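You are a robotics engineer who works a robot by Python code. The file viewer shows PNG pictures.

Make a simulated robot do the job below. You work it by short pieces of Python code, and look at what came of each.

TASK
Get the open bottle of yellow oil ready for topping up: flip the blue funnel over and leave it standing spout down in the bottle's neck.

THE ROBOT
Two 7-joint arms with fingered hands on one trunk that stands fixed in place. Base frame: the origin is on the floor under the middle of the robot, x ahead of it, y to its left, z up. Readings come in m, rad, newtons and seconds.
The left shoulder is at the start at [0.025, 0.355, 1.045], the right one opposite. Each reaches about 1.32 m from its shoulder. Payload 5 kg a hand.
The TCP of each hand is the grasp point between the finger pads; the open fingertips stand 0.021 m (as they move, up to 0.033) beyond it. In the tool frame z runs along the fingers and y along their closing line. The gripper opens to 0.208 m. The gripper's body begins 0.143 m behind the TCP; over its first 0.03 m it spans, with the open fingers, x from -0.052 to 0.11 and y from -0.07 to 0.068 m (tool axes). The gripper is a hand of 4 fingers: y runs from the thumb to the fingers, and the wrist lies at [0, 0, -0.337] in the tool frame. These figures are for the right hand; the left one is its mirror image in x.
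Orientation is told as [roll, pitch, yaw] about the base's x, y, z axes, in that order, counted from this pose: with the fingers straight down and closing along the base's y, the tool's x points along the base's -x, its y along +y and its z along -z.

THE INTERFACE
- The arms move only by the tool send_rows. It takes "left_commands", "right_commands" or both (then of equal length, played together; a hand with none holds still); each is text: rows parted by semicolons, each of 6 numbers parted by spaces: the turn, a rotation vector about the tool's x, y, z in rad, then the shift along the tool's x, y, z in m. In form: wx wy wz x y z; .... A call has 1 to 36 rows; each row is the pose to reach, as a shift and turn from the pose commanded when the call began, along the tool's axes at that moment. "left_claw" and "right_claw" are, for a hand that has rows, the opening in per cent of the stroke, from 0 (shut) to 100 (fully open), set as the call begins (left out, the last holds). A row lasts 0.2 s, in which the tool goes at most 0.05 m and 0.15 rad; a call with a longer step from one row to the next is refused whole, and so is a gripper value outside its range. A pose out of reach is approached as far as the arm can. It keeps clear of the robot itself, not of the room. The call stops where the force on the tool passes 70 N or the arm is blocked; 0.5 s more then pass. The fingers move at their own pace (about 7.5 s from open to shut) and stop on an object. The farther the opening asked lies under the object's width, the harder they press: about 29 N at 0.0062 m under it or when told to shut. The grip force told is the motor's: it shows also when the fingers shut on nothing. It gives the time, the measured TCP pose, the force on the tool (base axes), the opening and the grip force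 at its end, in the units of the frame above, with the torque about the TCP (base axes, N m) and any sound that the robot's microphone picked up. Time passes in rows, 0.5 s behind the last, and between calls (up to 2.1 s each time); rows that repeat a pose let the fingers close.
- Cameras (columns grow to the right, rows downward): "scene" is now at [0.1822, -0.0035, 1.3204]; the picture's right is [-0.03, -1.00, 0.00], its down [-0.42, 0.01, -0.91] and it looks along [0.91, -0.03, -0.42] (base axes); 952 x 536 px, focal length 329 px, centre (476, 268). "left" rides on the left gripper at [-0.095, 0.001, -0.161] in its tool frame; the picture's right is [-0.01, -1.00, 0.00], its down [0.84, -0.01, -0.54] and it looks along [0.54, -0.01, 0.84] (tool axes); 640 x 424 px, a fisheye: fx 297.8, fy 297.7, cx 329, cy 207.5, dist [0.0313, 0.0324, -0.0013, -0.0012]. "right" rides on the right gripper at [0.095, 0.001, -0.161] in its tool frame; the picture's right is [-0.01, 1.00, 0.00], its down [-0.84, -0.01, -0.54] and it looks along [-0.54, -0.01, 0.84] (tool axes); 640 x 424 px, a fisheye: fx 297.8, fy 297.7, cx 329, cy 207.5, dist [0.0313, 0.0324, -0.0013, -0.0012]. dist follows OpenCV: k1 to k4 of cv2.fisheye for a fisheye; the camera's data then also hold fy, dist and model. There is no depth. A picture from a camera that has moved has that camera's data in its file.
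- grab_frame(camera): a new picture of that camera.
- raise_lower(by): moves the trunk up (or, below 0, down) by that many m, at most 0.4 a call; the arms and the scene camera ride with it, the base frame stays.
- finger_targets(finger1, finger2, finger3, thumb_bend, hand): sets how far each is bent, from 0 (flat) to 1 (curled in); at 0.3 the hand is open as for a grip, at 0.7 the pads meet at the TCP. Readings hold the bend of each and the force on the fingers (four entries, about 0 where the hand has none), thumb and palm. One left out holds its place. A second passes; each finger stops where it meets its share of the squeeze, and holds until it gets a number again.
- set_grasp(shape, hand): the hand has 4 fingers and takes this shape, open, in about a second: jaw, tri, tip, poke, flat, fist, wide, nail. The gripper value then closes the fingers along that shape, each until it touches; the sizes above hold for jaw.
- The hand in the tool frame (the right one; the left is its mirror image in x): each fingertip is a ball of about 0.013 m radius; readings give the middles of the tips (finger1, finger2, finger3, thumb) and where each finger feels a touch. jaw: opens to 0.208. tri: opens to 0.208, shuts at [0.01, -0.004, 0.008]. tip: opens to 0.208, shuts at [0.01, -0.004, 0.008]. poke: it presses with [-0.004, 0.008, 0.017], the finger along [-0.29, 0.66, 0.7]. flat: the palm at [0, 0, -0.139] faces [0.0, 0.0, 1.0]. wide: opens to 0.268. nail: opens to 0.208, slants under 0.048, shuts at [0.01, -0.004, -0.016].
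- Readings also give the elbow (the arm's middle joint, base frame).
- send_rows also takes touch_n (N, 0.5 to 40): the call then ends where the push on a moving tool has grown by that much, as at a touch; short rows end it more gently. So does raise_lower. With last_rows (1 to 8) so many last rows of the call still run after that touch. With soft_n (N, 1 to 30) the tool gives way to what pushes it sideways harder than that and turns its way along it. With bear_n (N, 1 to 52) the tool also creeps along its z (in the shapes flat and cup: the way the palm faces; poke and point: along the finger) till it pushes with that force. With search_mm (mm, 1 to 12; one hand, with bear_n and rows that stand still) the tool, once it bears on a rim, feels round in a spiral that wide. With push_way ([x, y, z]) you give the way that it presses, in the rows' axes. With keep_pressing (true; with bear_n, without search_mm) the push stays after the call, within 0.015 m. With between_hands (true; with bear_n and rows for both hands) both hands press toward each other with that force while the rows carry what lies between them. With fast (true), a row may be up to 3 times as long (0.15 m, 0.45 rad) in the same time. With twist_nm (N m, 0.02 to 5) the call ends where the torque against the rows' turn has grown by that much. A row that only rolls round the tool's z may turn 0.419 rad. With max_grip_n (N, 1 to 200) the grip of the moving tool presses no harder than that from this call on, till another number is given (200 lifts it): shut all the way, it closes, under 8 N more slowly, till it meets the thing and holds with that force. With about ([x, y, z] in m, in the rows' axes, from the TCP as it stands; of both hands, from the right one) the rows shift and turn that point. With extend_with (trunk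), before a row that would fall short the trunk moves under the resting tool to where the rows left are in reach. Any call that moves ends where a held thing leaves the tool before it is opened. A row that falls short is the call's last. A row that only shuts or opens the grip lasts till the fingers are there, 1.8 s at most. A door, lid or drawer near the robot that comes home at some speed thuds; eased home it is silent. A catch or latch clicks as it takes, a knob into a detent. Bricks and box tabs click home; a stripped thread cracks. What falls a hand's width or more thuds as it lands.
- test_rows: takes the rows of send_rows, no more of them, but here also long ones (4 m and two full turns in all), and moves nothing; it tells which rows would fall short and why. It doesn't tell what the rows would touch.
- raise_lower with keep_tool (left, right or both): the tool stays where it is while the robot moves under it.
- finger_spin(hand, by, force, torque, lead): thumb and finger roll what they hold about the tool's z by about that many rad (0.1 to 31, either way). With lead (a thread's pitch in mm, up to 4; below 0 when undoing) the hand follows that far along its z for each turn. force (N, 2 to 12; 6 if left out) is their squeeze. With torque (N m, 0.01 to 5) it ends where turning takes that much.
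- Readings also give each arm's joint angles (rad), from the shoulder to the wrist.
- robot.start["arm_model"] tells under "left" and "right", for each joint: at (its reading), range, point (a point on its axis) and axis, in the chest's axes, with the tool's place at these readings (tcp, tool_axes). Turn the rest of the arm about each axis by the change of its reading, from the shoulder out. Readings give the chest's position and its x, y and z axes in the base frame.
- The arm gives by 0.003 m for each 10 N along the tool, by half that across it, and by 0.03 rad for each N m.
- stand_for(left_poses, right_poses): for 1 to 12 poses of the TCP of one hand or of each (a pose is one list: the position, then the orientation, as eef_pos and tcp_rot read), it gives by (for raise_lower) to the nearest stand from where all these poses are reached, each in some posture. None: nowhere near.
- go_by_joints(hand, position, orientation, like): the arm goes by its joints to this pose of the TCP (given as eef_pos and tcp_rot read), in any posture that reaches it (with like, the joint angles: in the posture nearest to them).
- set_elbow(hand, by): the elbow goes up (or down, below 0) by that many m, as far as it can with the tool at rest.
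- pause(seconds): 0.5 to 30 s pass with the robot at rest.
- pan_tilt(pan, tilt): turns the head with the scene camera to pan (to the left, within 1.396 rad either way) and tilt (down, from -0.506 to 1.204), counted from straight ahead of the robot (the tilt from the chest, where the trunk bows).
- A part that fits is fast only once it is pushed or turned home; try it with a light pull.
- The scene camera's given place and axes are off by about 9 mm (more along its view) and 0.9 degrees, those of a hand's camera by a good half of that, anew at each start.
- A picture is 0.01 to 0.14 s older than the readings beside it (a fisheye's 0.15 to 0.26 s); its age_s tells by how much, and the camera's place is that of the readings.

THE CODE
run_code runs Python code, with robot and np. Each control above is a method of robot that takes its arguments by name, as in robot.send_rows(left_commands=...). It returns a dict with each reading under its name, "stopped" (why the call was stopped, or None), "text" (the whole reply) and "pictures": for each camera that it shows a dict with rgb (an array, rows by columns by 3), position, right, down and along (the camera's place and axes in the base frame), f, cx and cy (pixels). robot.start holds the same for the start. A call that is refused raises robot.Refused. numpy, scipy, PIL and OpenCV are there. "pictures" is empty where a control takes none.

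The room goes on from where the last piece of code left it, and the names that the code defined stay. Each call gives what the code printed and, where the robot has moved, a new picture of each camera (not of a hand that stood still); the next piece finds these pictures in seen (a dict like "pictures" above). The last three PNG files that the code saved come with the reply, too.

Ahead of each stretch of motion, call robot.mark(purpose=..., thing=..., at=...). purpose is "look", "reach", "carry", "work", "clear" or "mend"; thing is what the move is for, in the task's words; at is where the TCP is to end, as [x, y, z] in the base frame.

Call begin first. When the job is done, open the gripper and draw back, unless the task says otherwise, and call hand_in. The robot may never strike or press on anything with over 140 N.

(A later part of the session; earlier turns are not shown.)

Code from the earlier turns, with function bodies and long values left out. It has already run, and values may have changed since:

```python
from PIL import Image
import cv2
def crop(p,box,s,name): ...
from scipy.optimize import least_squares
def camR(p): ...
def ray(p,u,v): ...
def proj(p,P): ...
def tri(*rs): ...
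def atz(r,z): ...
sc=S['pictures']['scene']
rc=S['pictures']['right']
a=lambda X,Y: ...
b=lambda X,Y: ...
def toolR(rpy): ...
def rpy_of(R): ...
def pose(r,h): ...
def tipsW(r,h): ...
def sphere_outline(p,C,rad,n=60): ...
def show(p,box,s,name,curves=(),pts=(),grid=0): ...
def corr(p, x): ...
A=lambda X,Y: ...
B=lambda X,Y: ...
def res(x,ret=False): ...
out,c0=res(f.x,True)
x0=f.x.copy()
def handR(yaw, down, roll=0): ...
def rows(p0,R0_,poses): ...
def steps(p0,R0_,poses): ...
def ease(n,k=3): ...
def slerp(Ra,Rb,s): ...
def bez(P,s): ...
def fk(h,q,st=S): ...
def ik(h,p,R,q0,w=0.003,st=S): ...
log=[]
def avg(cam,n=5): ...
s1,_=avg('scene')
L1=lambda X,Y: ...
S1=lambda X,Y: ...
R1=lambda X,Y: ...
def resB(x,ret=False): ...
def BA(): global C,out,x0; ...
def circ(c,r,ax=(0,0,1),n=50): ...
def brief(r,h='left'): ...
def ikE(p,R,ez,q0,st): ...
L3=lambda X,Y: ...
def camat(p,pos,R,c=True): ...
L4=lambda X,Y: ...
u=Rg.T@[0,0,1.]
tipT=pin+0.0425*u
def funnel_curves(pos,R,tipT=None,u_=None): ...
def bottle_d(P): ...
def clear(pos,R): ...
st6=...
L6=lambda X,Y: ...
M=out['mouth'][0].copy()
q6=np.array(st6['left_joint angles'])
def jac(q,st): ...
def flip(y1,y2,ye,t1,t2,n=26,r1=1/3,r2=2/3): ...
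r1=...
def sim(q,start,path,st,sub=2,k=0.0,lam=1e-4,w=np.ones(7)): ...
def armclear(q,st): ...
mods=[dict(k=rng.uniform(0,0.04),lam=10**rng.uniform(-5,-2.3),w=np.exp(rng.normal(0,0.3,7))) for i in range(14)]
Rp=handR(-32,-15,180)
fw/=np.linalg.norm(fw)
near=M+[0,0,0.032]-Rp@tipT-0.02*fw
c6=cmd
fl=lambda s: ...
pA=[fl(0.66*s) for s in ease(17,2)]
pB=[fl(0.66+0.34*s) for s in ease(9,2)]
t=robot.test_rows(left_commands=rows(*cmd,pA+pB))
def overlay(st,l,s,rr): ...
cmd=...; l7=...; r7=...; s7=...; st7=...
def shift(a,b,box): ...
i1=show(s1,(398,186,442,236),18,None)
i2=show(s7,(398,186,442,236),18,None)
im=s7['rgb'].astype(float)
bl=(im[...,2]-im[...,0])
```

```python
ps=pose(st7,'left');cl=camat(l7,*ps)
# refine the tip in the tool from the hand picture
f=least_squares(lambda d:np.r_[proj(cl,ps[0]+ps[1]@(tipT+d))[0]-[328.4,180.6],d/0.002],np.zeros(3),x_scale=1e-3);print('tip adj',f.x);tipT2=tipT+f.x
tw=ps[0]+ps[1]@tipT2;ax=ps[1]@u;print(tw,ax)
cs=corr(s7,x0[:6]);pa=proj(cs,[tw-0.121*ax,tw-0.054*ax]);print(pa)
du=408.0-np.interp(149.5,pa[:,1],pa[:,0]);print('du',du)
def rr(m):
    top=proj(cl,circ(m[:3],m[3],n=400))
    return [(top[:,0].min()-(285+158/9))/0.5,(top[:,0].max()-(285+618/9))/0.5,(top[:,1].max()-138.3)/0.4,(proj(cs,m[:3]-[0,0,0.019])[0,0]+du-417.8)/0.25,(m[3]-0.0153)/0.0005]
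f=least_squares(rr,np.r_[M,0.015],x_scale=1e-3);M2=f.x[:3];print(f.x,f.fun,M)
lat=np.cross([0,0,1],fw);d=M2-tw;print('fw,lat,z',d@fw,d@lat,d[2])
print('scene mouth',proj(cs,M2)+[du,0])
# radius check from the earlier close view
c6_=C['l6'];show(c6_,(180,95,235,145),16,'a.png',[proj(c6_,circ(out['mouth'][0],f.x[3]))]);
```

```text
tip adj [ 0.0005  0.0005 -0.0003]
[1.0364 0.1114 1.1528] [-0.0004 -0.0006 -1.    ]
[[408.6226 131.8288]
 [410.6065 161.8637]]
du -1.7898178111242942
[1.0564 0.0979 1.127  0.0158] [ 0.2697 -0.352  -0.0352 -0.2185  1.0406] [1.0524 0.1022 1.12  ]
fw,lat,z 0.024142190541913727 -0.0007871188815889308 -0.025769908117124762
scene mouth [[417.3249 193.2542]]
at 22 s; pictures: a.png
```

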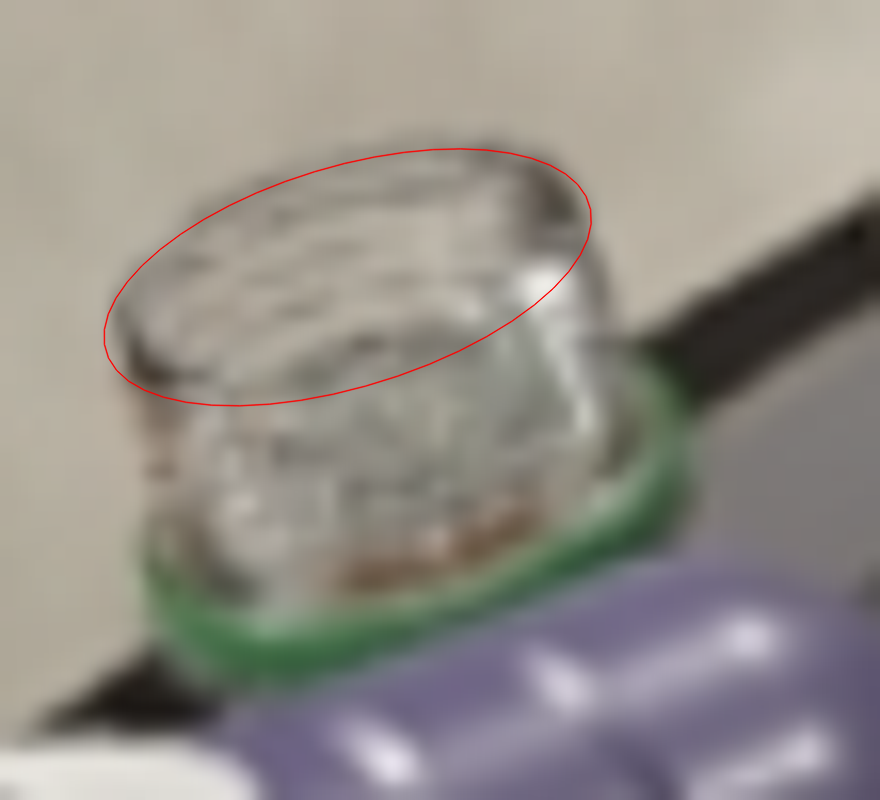

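```python
tgt=cmd[0]+0.023*fw-0.0007*lat+[0,0,-0.018]
path=[(bez([cmd[0],cmd[0]+0.02*fw+[0,0,-0.004],tgt],s),Rp) for s in ease(4,2)]
qn=np.array(st7['left_joint angles']);Q=sim(qn,cmd,path+[(tgt-[0,0,0.04],Rp)],st7);print([round(armclear(q,st7),3) for q in Q])
robot.mark(purpose='carry',thing='blue funnel',at=(tgt-[0,0,0.033]).tolist())
r=robot.send_rows(left_commands=rows(*cmd,path));brief(r);log.append(r);cmd=path[-1] if not r['stopped'] else pose(r,'left')
st8=r;l8,_=avg('left',4);s8,_=avg('scene',4);r8,_=avg('right',4)
ps8=pose(st8,'left');cl8=camat(l8,*ps8);cur=funnel_curves(*ps8,tipT2,u)+[circ(M2,0.0158)]
show(cl8,(285,100,375,210),9,'a.png',[proj(cl8,c) for c in cur])
cs8=corr(s8,x0[:6]);show(cs8,(380,130,460,235),10,'b.png',[proj(cs8,c)+[du,0] for c in cur])
show(r8,(360,320,460,420),10,'c.png');print(ps8[0]-ps[0])
```

```text
[np.float64(0.136), np.float64(0.13), np.float64(0.123), np.float64(0.119), np.float64(0.082)]
stopped None clock 22.7
left_eef_pos [1.0516, 0.1, 1.1461]
left_tcp_rot [-3.13, 1.307, -0.55]
left_wrist_force [-0.1, 0.3, -0.7]
left_ft_torque [-0.06, -0.12, 0.04]
left_width 0.1246
left_grasp_force 10.5
left_shape fingers
left_bend [0.48, 0.67, 0.67, 0.48]
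left_finger forces [0.1, 10.3, 10.4, 0.0, 0.0, 0.0]
left_fingertips [[-0.0288, 0.0701, 0.0078], [0.0282, 0.0199, 0.0112], [0.0289, -0.0178, 0.0093], [-0.0285, -0.0695, 0.0092]]
left_touch [None, [0.0295, 0.0098, 0.0095], [0.0309, -0.008, 0.0105], None]
left_joint angles [1.522, 0.62, -1.456, 1.536, -0.585, -0.393, 0.464]
left_elbow [0.4594, 0.6238, 1.0273]
left joints allow a turn about the tool's z of [4.363, -5.236]
extra stops so far 1
[ 0.016  -0.0131 -0.0182]
at 23 s; pictures: scene, left, a.png, b.png, c.png
```

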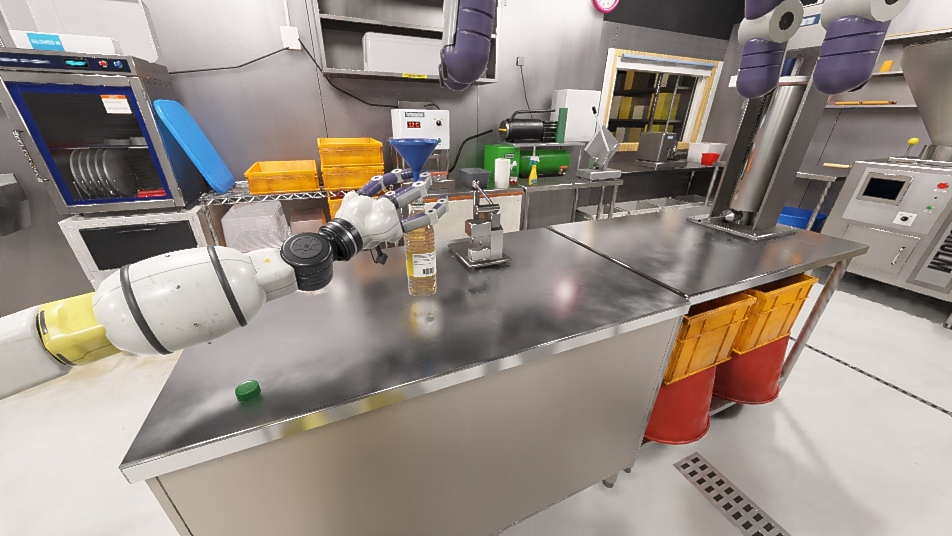

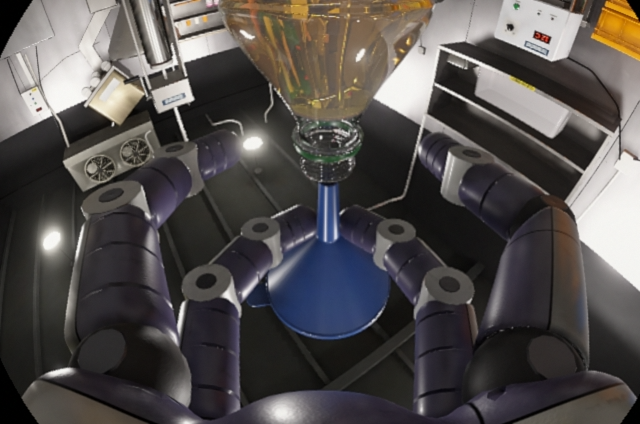

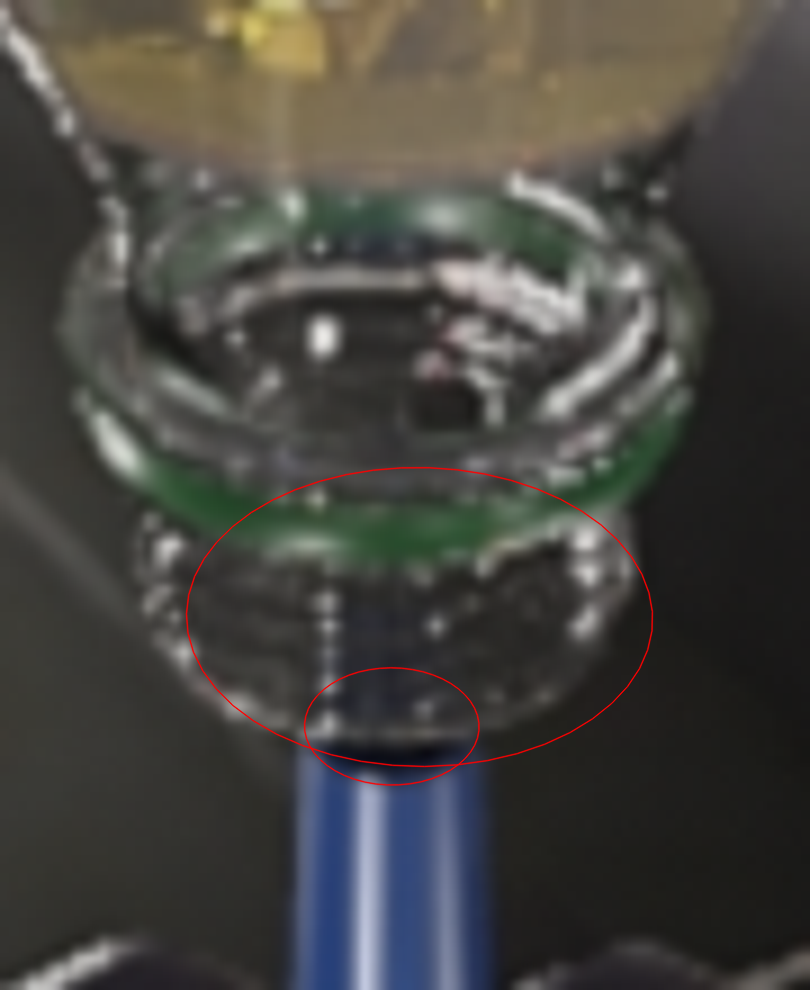

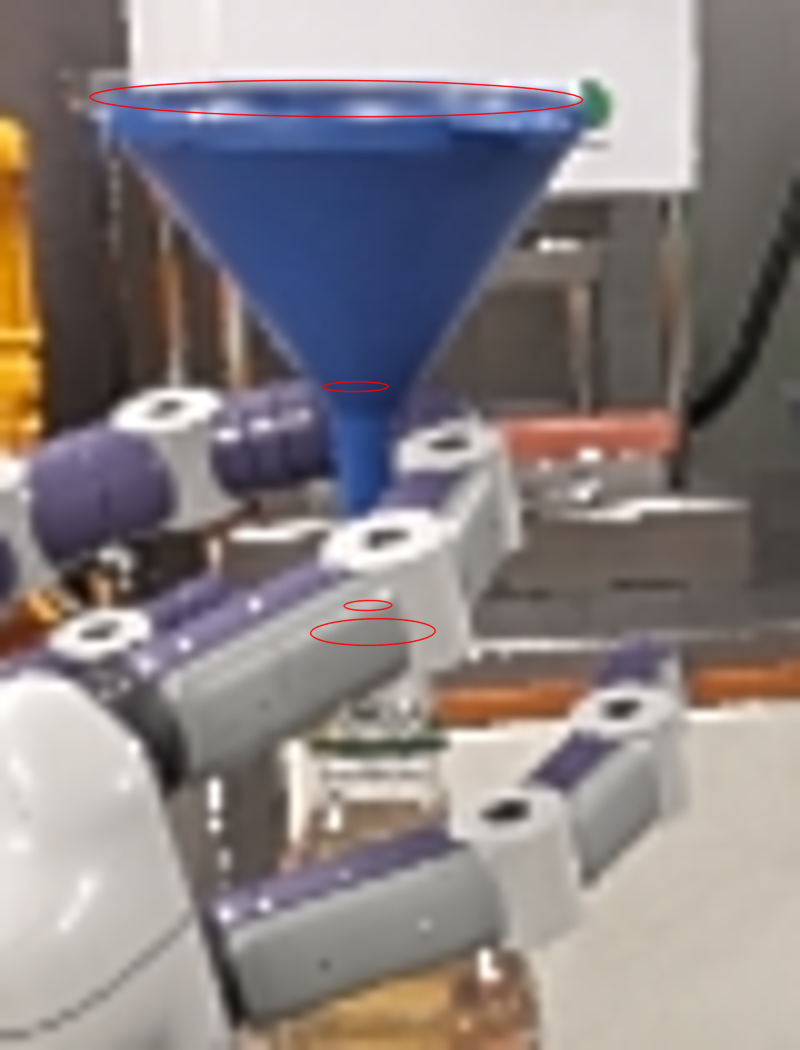

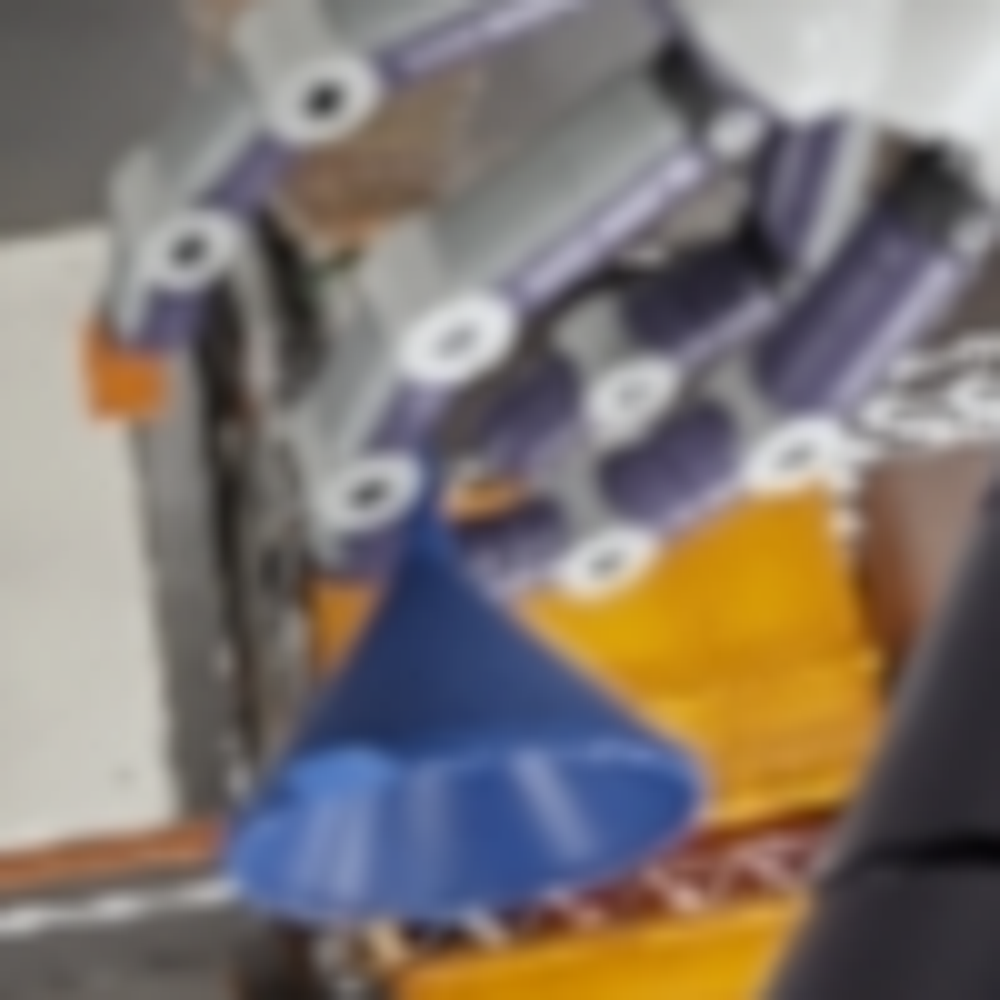

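```python
tgt=cmd[0]+0.001*fw-0.0003*lat+[0,0,-0.036]
path=[(cmd[0]+(tgt-cmd[0])*s,Rp) for s in ease(9,2)]
robot.mark(purpose='carry',thing='blue funnel',at=tgt.tolist())
r=robot.send_rows(left_commands=rows(*cmd,path),touch_n=2.5);brief(r);log.append(r);cmd=path[-1] if not r['stopped'] else pose(r,'left')
st9=r;l9,_=avg('left',4);s9,_=avg('scene',4)
show(l9,(240,130,420,350),5,'a.png');show(s9,(380,130,460,235),10,'b.png');print(armclear(np.array(r['left_joint angles']),r))
```

```text
stopped None clock 24.9
left_eef_pos [1.0536, 0.0995, 1.1086]
left_tcp_rot [-3.135, 1.307, -0.55]
left_wrist_force [-0.4, -0.4, -0.4]
left_ft_torque [-0.01, 0.0, 0.0]
left_width 0.1246
left_grasp_force 10.6
left_shape fingers
left_bend [0.48, 0.67, 0.67, 0.48]
left_finger forces [0.1, 10.3, 10.4, 0.0, 0.1, 0.1]
left_fingertips [[-0.0288, 0.0701, 0.0078], [0.0282, 0.0199, 0.0112], [0.0289, -0.0178, 0.0093], [-0.0285, -0.0695, 0.0092]]
left_touch [None, [0.0296, 0.0102, 0.0095], [0.0306, -0.0082, 0.0095], None]
left_joint angles [1.459, 0.614, -1.435, 1.532, -0.67, -0.401, 0.504]
left_elbow [0.4592, 0.6163, 0.9967]
left joints allow a turn about the tool's z of [4.363, -5.411]
extra stops so far 1
0.08352647477211023
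at 25 s; pictures: scene, left, a.png, b.png
```

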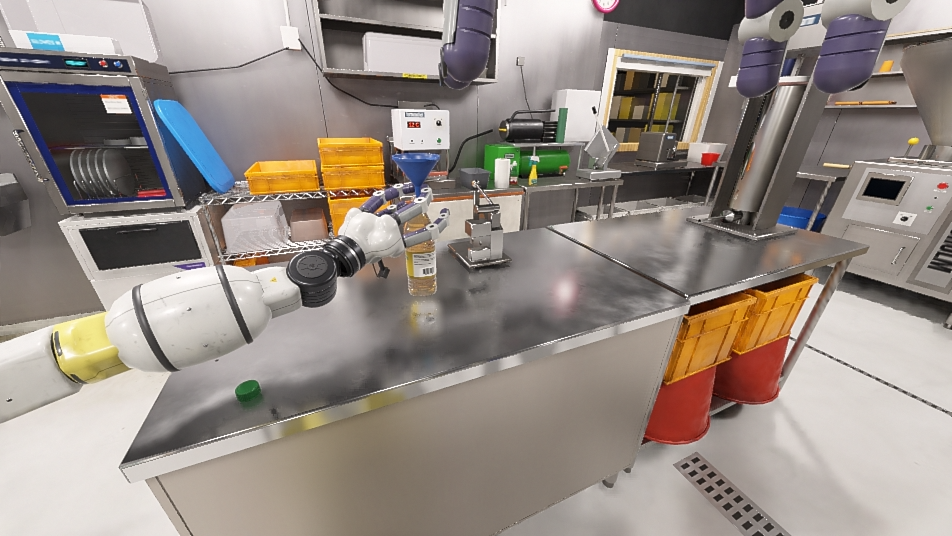

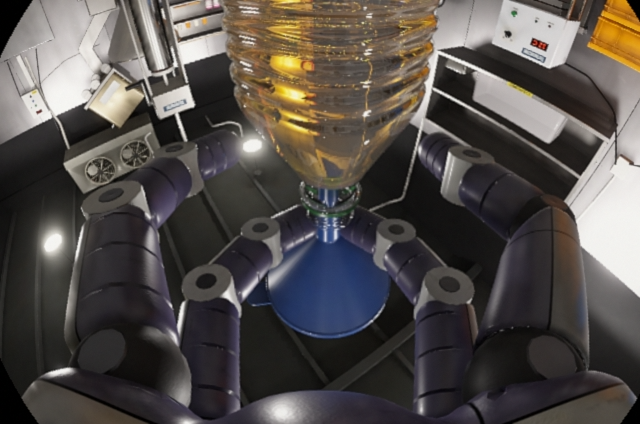

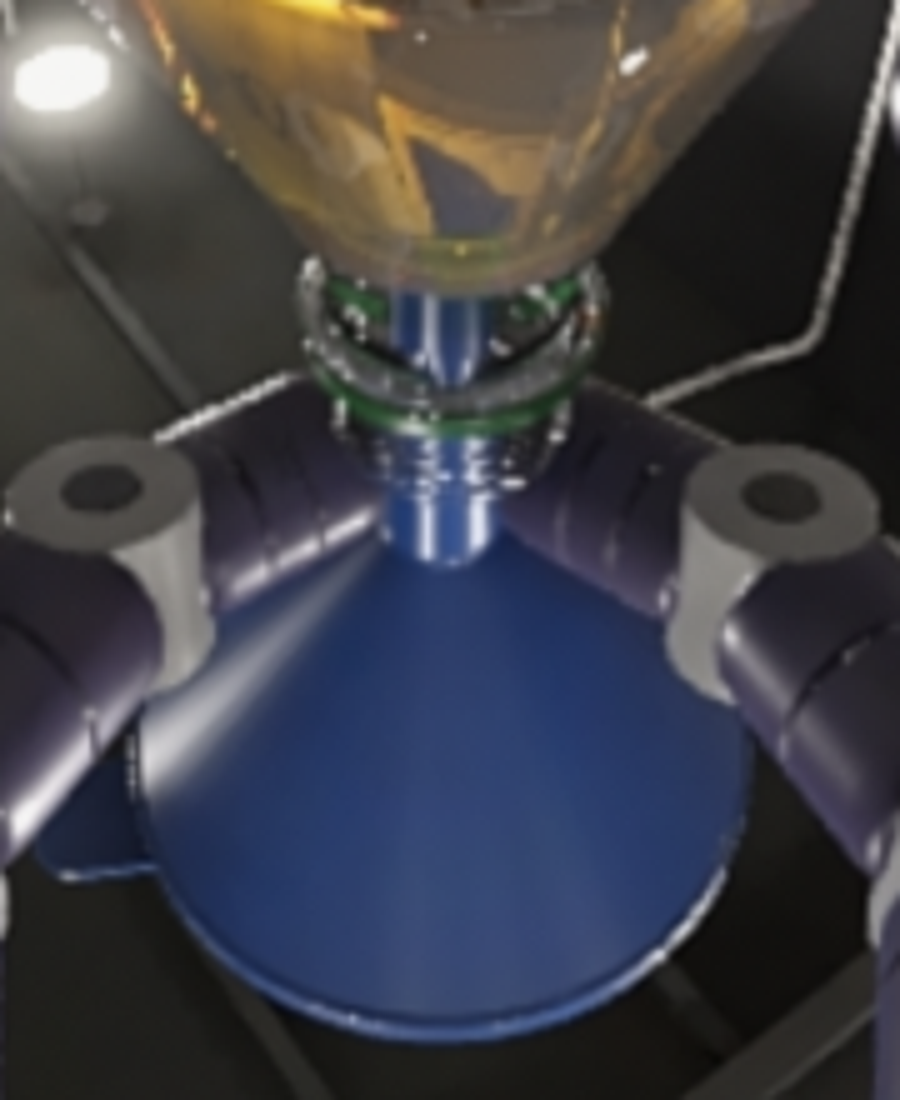

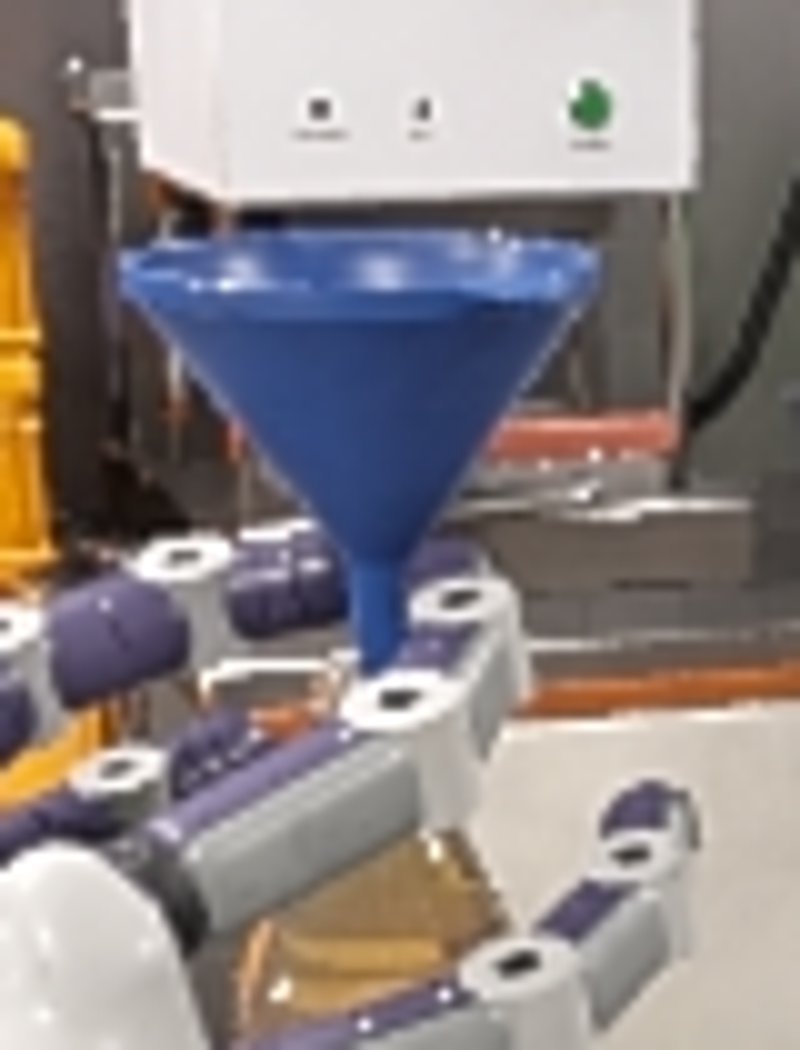

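```python
robot.mark(purpose='clear',thing='blue funnel',at=cmd[0].tolist())
r=robot.finger_targets(finger2=0.48,finger3=0.48,hand='left');brief(r);log.append(r)
l10,_=avg('left',1);s10,_=avg('scene',1)
show(l10,(240,130,420,350),5,'a.png');show(s10,(380,130,460,235),10,'b.png');
```

```text
stopped None clock 26.1
left_eef_pos [1.0538, 0.0993, 1.1086]
left_tcp_rot [-3.135, 1.307, -0.55]
left_wrist_force [0.3, -0.1, -0.4]
left_mean force [-0.03, -0.23, -0.08]
left_ft_torque [-0.03, 0.0, 0.0]
left_width 0.1246
left_grasp_force 0.1
left_shape fingers
left_bend [0.48, 0.55, 0.56, 0.48]
left_finger forces [0.0, 0.0, 0.0, 0.0, 0.1, 0.1]
left_fingertips [[-0.0288, 0.0701, 0.0078], [0.0287, 0.0493, 0.0107], [0.0291, -0.0486, 0.0104], [-0.0285, -0.0695, 0.0092]]
left_joint angles [1.461, 0.614, -1.435, 1.532, -0.67, -0.4, 0.504]
left_elbow [0.4592, 0.6163, 0.9967]
extra right_mean force [0.17, -0.08, 0.13]
extra stops so far 1
at 26 s; pictures: scene, a.png, b.png
```

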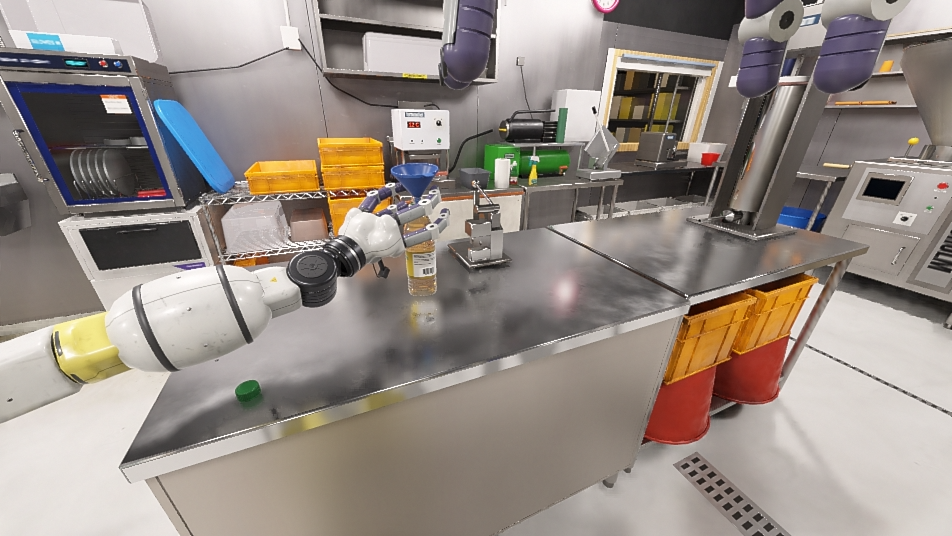

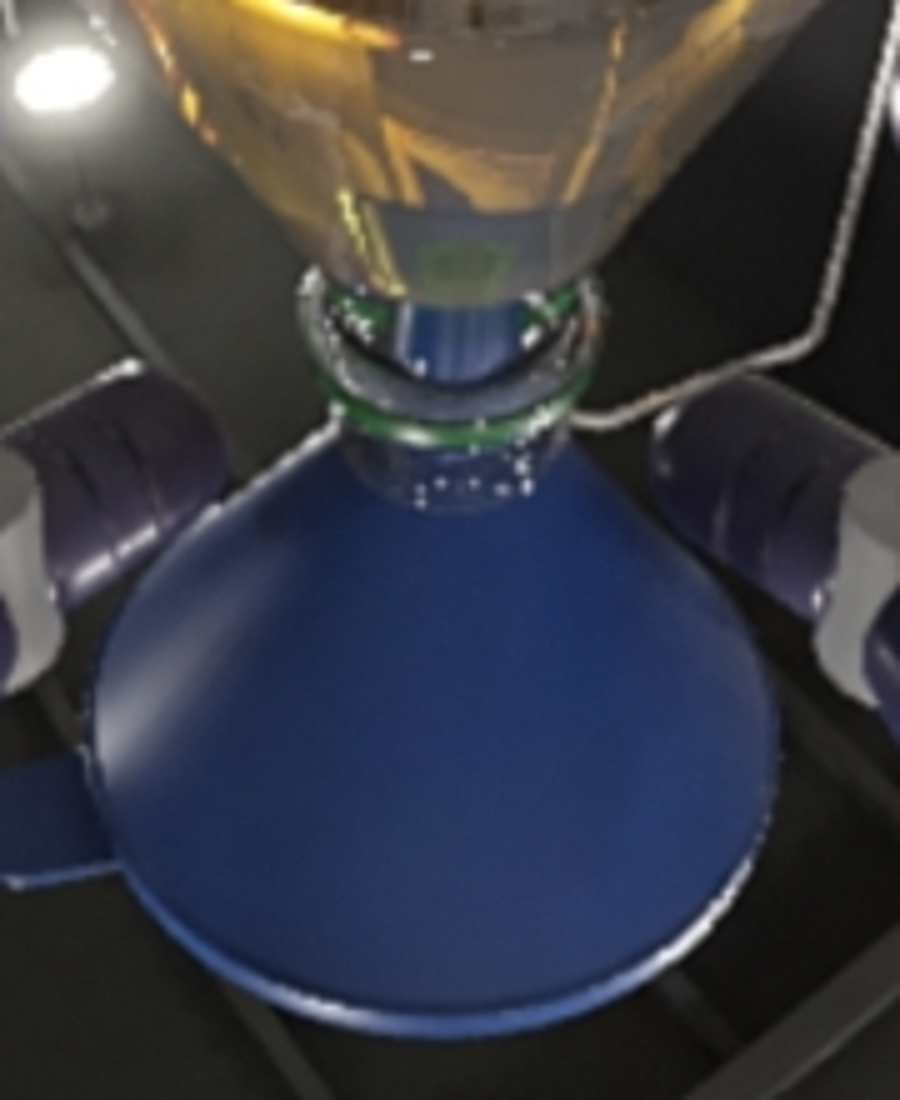

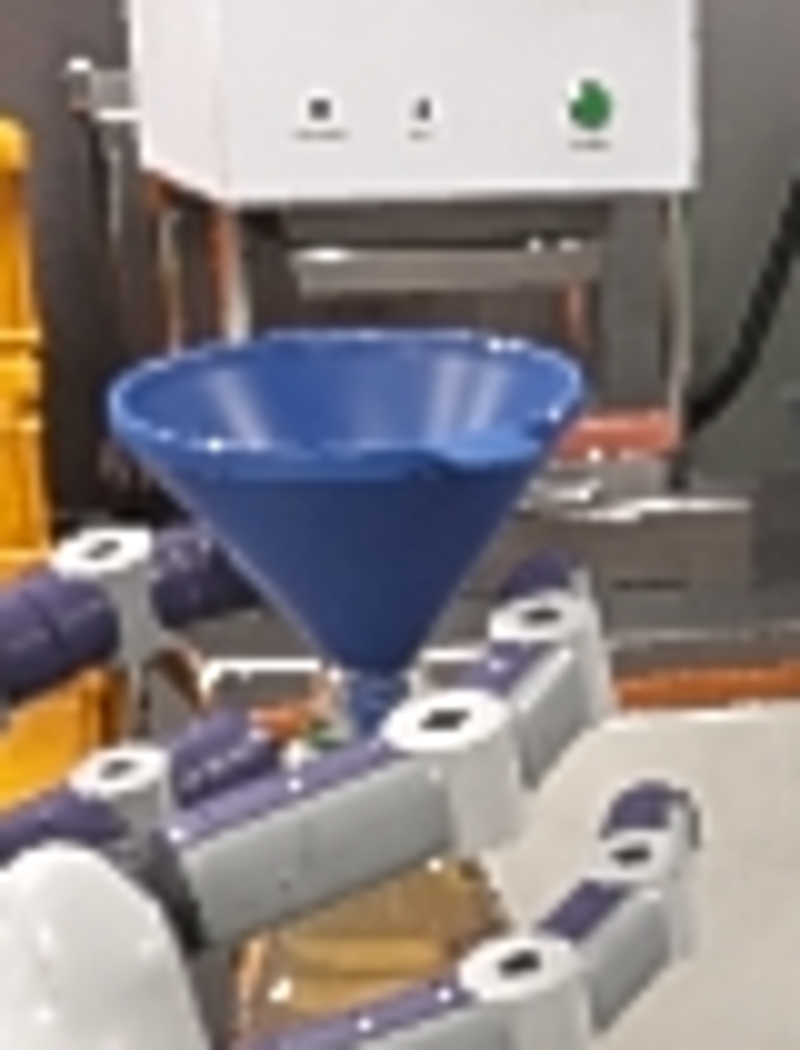

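```python
tgt=cmd[0]-0.19*fw+[0,0,0.04]
path=[(bez([cmd[0],cmd[0]-0.07*fw,cmd[0]-0.14*fw,tgt],s),Rp) for s in ease(11,4)]
qn=np.array(r['left_joint angles']);cl_=[min(armclear(q,r) for q in sim(qn,cmd,path,r,**m)) for m in mods];print(np.round(cl_,3),steps(*cmd,path))
t=robot.test_rows(left_commands=rows(*cmd,path));print(t['text'])
if min(cl_)>0.04 and 'every row is in reach' in t['text']:
    robot.mark(purpose='clear',thing='blue funnel',at=tgt.tolist())
    r=robot.send_rows(left_commands=rows(*cmd,path),left_claw=85);brief(r);log.append(r);cmd=path[-1]
    l11,_=avg('left',3);s11,_=avg('scene',4);r11,_=avg('right',3)
    Image.fromarray(np.hstack([show(sc,(375,150,465,310),7,None),show(s11,(375,150,465,310),7,None)])).save('a.png');show(r11,(345,255,455,424),7,'b.png');
```

```text
[0.086 0.087 0.087 0.086 0.085 0.086 0.086 0.085 0.086 0.085 0.086 0.085
 0.086 0.085] (np.float64(0.02578924806395774), 0.0)
every row is in reach
left fingertips at the last pose, as now bent (base frame): [[0.869, 0.134, 1.124], [0.868, 0.156, 1.181], [0.921, 0.241, 1.181], [0.944, 0.252, 1.124]]
stopped None clock 28.7
left_eef_pos [0.8918, 0.201, 1.1497]
left_tcp_rot [-3.135, 1.309, -0.549]
left_wrist_force [-0.6, -0.3, -0.1]
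left_ft_torque [0.05, -0.01, 0.02]
left_width 0.1769
left_grasp_force 0.1
left_shape tip
left_bend [0.36, 0.36, 0.36, 0.36]
left_finger forces [0.0, 0.0, 0.0, 0.0, 0.1, 0.1]
left_fingertips [[-0.0287, 0.1008, 0.0092], [0.0296, 0.1016, 0.0089], [0.0288, -0.1008, 0.0085], [-0.0289, -0.1008, 0.0079]]
left_joint angles [1.55, 0.974, -1.501, 2.004, -0.471, -0.513, 0.393]
left_elbow [0.3394, 0.7578, 1.0406]
left joints allow a turn about the tool's z of [4.189, -5.061]
extra stops so far 1
at 29 s; pictures: scene, left, a.png, b.png
```

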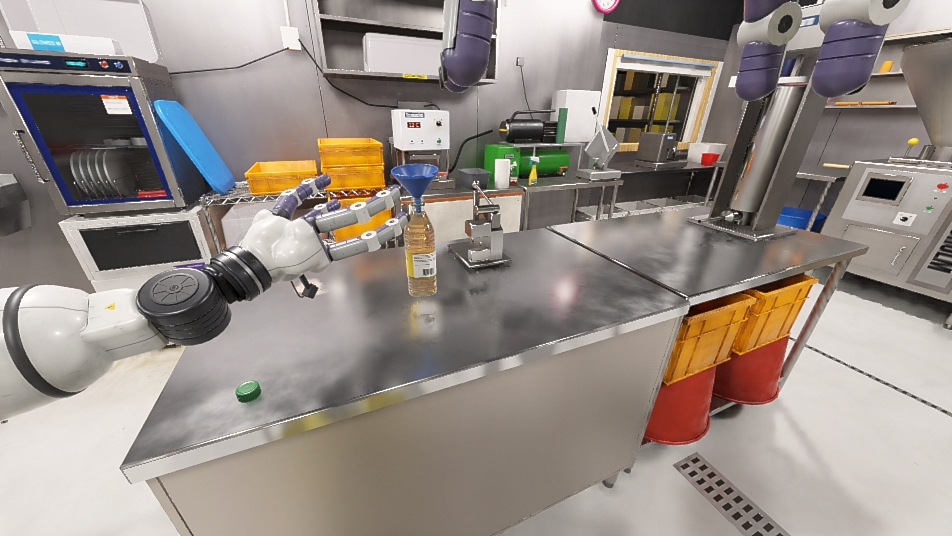

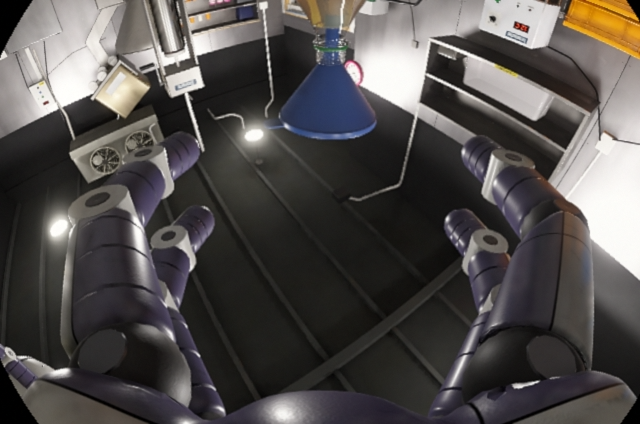

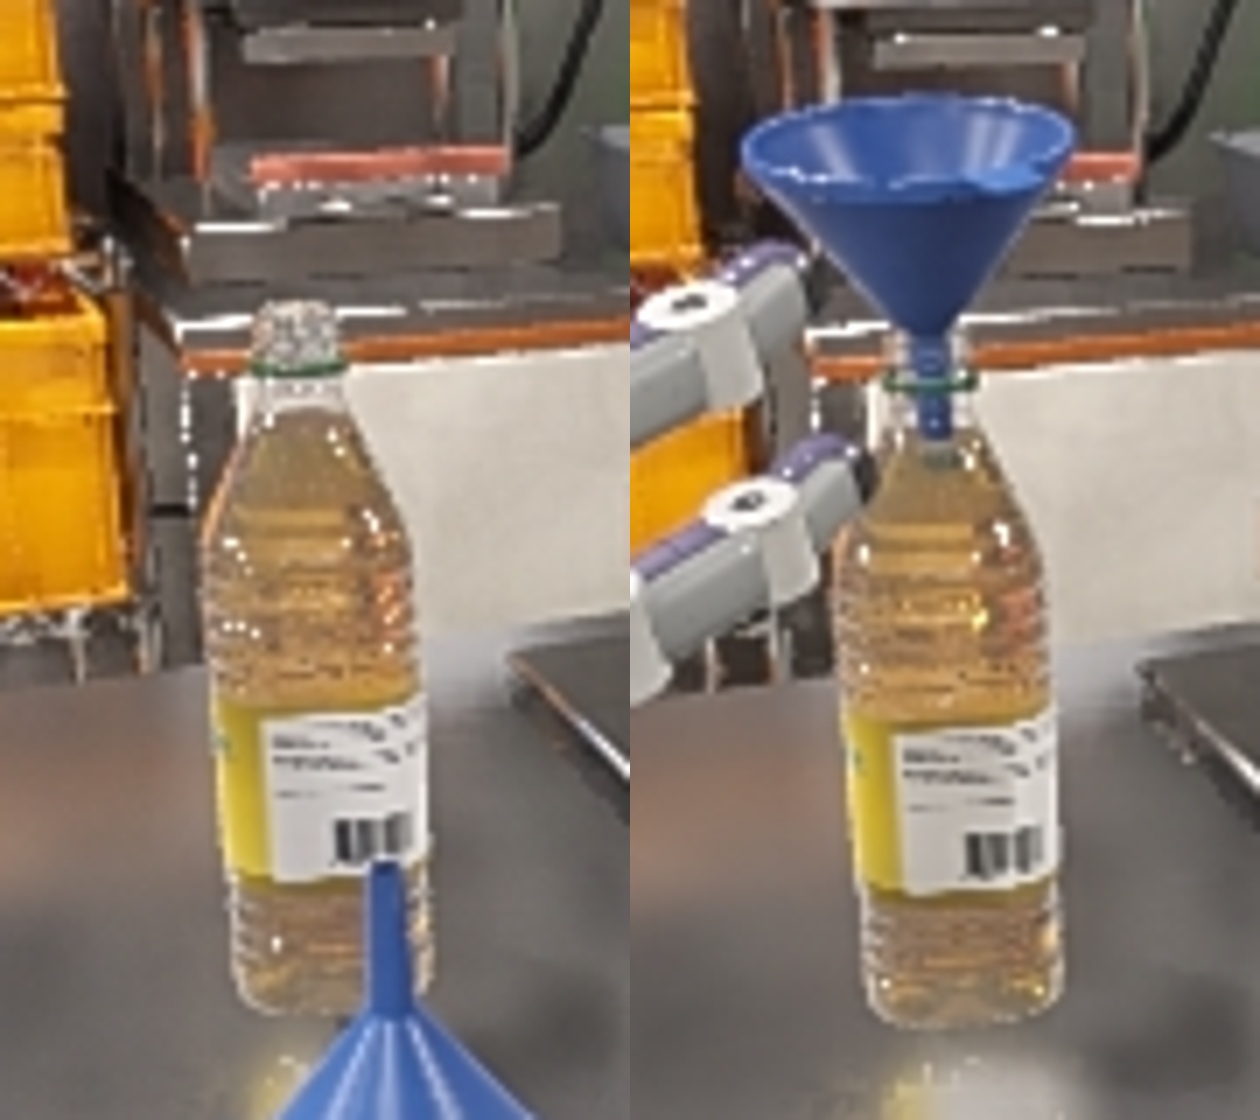

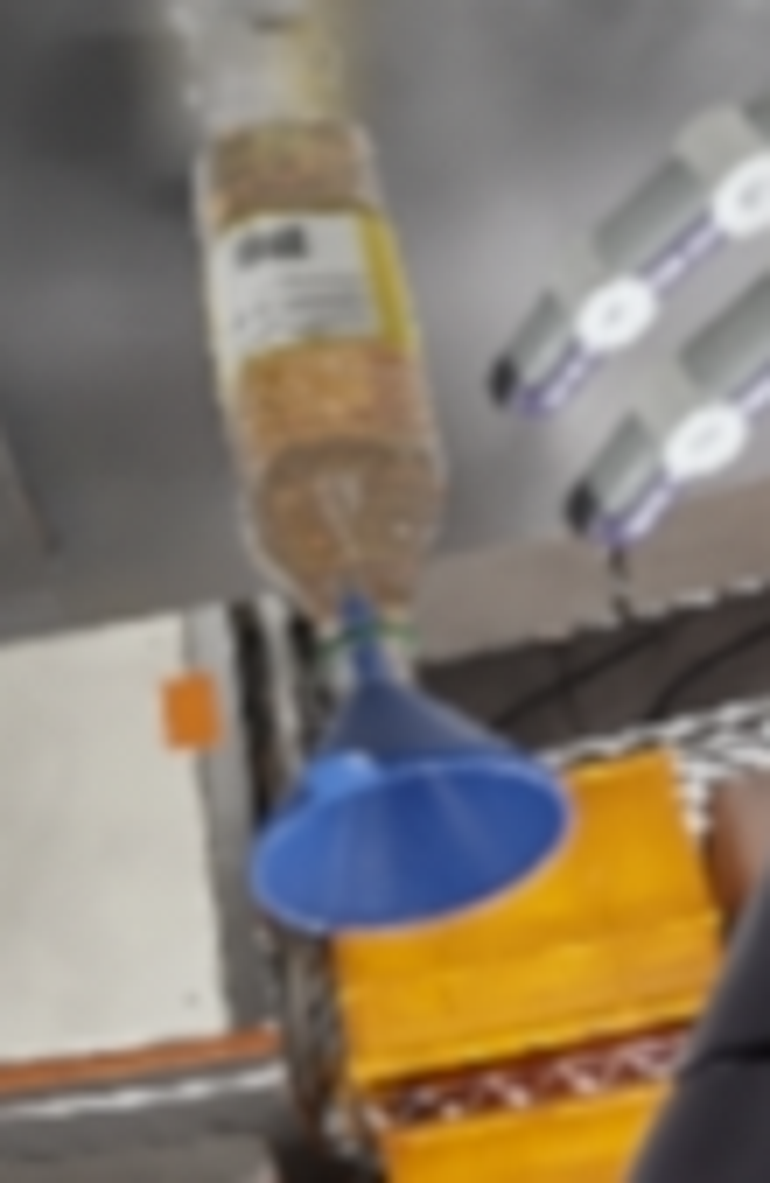

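Request:
hand_in()

```text
Handed in.
```

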